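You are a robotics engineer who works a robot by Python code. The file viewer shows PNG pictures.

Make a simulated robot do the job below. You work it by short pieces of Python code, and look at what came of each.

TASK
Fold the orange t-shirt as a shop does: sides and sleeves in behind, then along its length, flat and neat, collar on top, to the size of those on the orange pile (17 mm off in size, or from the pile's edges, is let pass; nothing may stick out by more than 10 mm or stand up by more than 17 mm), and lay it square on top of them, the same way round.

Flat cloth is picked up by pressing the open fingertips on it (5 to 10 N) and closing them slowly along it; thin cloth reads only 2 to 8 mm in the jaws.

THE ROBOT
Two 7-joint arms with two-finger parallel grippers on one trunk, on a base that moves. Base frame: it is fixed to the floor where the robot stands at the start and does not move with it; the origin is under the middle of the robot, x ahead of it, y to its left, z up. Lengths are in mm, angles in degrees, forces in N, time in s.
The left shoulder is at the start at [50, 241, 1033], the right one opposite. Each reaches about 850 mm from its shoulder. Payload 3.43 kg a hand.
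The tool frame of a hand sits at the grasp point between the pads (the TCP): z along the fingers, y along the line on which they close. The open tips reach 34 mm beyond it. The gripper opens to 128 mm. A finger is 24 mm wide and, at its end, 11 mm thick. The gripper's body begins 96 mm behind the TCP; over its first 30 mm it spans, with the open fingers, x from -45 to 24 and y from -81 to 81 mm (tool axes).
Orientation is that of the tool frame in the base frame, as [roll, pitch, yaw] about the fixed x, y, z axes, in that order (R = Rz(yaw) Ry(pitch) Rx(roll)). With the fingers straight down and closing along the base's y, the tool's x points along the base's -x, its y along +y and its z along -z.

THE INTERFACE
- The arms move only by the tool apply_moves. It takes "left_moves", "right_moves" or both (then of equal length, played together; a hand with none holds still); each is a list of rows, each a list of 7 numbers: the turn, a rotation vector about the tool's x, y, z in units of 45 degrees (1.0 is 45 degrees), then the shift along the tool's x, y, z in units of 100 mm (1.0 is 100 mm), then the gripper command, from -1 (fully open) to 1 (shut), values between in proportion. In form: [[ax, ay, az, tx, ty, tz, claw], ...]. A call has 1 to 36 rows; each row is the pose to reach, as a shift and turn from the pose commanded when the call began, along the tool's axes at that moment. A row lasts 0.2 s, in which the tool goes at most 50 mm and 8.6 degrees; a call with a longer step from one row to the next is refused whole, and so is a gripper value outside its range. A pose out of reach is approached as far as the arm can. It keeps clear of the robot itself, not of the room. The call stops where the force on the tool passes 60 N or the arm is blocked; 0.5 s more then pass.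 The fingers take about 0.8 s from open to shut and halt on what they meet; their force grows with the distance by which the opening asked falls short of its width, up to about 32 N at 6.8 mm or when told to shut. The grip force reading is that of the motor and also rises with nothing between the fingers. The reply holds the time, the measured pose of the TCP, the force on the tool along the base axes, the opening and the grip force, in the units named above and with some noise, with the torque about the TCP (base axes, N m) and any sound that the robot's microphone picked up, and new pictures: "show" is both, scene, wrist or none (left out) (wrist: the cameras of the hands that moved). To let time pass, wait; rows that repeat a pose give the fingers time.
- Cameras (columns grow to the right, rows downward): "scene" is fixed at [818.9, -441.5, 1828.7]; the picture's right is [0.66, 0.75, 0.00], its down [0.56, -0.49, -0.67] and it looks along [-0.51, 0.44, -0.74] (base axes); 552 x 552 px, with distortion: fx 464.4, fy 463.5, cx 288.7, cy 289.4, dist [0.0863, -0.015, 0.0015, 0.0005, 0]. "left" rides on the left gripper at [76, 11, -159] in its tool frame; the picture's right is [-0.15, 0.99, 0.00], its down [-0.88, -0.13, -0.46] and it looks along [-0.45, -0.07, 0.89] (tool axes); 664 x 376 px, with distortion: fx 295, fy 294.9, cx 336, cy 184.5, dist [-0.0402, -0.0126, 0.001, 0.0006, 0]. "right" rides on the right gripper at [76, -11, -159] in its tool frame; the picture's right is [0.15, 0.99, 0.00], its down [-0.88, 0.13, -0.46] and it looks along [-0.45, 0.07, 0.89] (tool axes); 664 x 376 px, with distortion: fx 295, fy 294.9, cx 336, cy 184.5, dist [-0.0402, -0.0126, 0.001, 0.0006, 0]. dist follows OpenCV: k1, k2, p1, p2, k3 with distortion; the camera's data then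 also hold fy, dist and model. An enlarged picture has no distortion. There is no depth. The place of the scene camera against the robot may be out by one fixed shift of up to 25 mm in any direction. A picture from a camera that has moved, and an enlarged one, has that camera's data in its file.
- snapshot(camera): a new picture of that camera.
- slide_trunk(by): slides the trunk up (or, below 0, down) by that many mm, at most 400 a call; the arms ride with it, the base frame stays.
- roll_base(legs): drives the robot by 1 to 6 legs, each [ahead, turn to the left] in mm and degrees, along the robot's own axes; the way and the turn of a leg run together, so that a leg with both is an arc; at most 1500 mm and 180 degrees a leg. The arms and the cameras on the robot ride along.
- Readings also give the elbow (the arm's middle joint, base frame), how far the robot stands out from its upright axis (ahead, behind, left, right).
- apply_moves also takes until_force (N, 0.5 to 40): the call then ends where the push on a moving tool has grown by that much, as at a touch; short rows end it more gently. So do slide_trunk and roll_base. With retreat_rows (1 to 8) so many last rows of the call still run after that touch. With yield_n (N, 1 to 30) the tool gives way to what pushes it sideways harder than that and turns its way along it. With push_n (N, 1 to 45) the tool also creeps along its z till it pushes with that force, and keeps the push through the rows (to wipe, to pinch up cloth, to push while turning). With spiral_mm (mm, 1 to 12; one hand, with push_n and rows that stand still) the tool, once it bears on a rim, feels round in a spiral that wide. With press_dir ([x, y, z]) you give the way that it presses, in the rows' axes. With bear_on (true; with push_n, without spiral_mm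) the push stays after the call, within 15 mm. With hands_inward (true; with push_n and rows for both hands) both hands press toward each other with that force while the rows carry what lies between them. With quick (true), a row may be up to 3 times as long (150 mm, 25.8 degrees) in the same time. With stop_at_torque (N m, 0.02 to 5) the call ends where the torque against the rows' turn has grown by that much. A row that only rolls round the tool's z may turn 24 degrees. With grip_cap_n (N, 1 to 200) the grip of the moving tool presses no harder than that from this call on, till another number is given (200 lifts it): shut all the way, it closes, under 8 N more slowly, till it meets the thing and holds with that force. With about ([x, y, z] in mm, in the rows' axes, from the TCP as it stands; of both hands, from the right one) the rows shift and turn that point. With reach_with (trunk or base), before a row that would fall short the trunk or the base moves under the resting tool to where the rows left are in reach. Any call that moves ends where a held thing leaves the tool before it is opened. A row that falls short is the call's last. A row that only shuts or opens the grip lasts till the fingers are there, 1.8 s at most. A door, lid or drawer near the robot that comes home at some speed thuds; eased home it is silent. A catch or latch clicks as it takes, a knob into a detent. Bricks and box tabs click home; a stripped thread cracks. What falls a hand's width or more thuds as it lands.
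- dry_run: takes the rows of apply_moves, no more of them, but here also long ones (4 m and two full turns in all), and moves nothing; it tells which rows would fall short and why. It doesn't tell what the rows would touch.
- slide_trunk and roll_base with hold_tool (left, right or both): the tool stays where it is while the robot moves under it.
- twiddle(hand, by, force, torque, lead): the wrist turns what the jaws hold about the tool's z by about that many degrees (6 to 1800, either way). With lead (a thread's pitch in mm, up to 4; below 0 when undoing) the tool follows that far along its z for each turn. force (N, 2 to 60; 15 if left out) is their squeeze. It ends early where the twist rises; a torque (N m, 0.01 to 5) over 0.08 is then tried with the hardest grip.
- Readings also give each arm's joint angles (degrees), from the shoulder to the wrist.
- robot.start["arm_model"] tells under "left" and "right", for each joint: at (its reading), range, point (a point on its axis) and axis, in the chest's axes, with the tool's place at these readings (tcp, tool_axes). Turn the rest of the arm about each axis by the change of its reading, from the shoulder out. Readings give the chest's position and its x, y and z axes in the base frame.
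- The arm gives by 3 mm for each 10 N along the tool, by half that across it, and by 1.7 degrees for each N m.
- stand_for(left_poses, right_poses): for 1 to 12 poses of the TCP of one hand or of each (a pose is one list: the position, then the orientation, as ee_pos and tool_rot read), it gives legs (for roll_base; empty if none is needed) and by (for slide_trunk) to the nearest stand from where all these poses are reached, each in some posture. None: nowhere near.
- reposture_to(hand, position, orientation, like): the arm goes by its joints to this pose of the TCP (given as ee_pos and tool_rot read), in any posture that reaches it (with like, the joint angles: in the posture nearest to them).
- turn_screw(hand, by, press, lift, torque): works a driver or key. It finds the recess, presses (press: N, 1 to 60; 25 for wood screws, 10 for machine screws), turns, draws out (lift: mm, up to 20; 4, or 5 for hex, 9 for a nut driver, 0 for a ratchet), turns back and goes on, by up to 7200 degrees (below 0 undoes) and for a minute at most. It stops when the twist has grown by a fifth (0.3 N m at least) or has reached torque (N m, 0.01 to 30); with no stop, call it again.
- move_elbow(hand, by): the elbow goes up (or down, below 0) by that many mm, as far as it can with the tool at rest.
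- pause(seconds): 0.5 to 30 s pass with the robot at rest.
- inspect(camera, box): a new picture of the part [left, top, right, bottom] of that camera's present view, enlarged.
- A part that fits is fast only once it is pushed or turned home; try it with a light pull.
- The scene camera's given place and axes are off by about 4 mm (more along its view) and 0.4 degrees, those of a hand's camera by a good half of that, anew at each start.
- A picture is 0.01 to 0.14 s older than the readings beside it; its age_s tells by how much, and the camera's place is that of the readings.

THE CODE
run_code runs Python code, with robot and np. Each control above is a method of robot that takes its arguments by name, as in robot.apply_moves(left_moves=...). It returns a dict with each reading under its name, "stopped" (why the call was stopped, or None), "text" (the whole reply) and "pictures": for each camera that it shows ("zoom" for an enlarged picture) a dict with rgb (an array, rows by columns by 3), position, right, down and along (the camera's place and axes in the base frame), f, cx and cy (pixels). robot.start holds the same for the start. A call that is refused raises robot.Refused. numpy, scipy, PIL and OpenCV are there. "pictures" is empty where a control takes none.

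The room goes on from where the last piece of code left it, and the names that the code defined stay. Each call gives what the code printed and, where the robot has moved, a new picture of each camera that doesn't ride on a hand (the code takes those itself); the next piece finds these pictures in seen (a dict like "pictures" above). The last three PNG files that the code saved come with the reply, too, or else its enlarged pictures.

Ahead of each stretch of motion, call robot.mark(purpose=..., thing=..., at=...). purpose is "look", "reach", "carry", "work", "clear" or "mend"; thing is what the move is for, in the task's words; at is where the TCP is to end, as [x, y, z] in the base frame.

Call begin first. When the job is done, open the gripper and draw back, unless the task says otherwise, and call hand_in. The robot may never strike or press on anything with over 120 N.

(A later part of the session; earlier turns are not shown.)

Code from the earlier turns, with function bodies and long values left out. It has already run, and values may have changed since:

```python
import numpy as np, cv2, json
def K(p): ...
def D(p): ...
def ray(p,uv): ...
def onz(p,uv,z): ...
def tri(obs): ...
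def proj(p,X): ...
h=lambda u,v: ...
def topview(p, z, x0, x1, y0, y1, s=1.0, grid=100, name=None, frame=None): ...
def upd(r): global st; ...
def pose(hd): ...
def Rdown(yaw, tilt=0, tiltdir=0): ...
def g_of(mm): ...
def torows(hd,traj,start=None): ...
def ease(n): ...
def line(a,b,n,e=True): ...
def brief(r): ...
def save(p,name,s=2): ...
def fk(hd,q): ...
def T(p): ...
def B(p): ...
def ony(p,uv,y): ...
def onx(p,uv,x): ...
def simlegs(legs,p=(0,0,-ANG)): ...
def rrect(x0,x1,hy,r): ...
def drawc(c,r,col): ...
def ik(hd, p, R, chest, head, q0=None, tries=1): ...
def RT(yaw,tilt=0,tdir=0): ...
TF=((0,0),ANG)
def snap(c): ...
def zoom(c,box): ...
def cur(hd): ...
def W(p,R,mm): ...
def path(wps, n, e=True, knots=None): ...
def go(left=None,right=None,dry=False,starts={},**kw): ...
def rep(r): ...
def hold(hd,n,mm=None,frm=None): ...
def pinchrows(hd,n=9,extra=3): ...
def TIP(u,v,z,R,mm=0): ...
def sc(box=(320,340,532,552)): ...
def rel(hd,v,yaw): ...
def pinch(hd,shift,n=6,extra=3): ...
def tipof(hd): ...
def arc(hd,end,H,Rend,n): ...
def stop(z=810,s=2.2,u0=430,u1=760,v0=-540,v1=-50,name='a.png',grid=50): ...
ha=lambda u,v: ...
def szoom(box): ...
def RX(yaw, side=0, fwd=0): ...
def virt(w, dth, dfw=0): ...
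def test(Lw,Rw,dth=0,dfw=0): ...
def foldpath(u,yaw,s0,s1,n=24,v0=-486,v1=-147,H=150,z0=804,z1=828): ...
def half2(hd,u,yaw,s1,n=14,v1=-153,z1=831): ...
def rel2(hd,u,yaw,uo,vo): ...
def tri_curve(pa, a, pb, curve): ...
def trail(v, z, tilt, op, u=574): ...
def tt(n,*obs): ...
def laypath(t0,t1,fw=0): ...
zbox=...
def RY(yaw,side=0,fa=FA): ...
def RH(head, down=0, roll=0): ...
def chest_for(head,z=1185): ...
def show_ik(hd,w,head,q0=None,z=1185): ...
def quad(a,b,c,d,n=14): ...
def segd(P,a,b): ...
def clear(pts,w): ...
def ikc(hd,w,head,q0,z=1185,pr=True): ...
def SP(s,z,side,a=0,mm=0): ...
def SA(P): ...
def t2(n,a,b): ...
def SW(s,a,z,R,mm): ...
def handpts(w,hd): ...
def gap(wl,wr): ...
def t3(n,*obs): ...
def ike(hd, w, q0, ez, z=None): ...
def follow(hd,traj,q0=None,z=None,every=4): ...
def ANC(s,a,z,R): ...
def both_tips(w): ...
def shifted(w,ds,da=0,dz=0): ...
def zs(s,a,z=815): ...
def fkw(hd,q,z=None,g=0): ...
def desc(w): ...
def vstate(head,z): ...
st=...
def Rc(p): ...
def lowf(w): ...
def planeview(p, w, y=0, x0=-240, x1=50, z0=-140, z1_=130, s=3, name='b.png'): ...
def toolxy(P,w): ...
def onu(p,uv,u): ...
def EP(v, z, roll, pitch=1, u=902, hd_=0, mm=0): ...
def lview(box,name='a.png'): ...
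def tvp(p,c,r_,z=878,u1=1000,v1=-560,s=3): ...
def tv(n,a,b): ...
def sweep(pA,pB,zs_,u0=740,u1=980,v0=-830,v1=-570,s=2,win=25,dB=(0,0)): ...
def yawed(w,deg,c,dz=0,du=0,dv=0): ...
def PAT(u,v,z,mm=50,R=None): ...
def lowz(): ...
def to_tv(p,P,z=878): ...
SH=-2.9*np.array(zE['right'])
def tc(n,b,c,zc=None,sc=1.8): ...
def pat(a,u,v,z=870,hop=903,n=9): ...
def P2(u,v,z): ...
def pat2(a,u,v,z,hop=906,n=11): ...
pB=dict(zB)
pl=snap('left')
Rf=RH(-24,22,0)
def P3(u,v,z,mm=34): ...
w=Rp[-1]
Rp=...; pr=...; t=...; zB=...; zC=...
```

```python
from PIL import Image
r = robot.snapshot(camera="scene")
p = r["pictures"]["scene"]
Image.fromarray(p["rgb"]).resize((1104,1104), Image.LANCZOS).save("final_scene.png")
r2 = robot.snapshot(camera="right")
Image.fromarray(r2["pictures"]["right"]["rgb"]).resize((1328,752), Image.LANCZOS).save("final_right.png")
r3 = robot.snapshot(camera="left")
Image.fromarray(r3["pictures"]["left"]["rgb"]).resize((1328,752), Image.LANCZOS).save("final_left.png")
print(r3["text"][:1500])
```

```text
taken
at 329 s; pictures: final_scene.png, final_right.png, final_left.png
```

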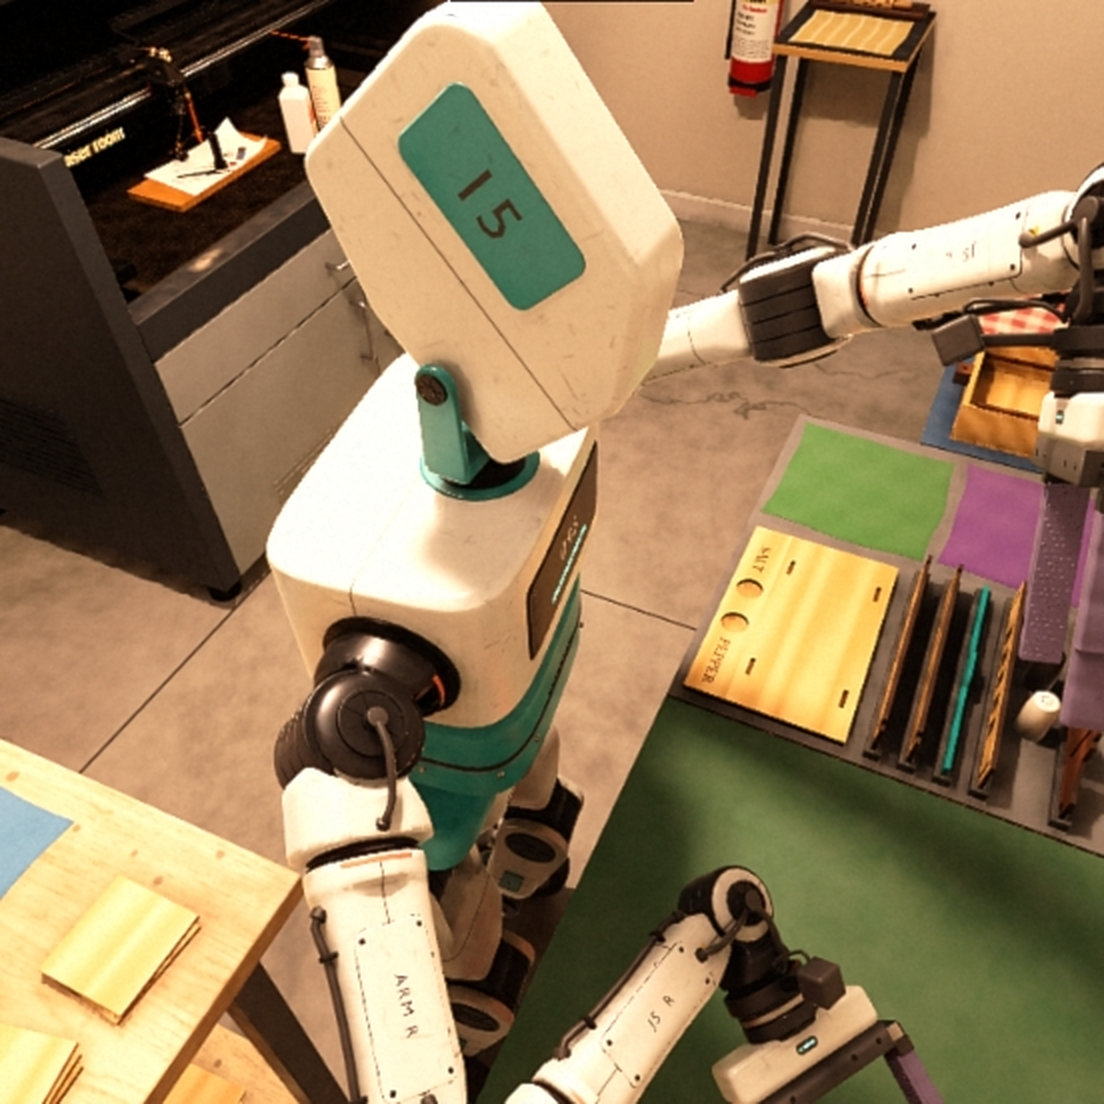

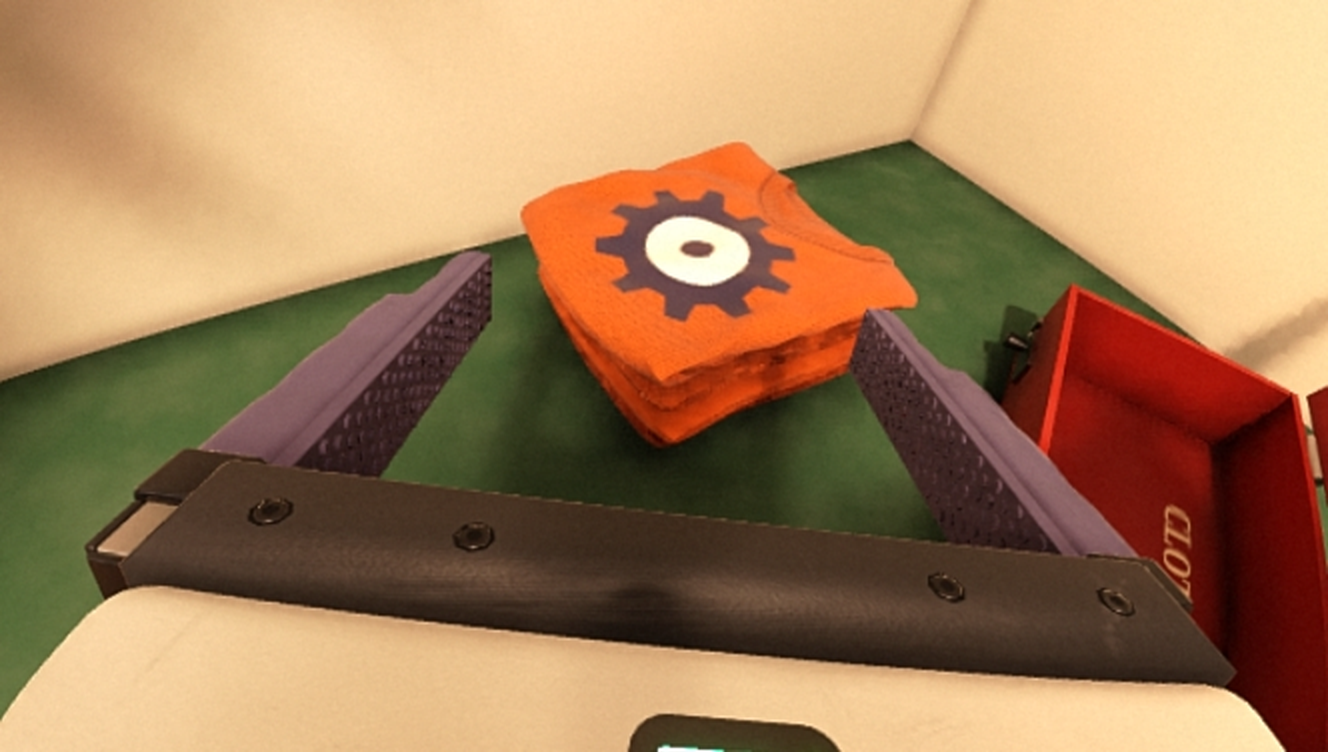

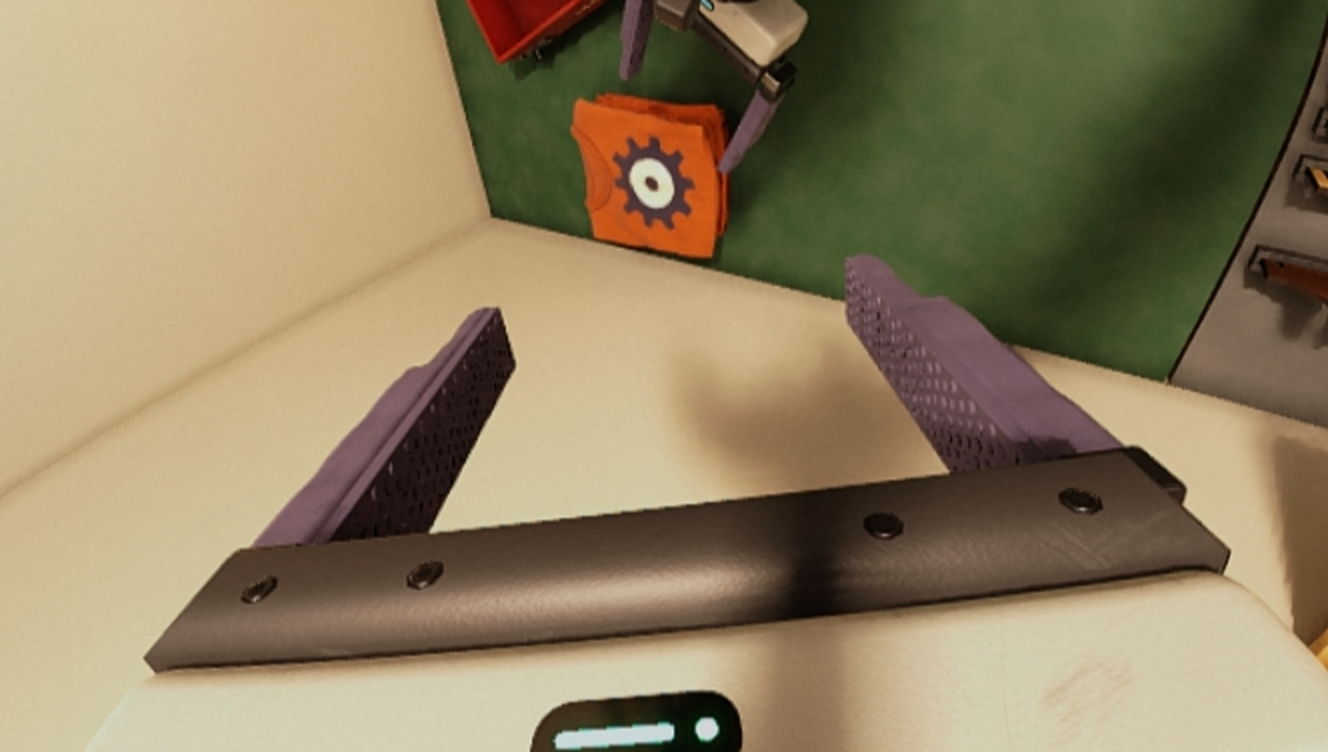

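Request:
hand_in()

```text
Handed in.
```

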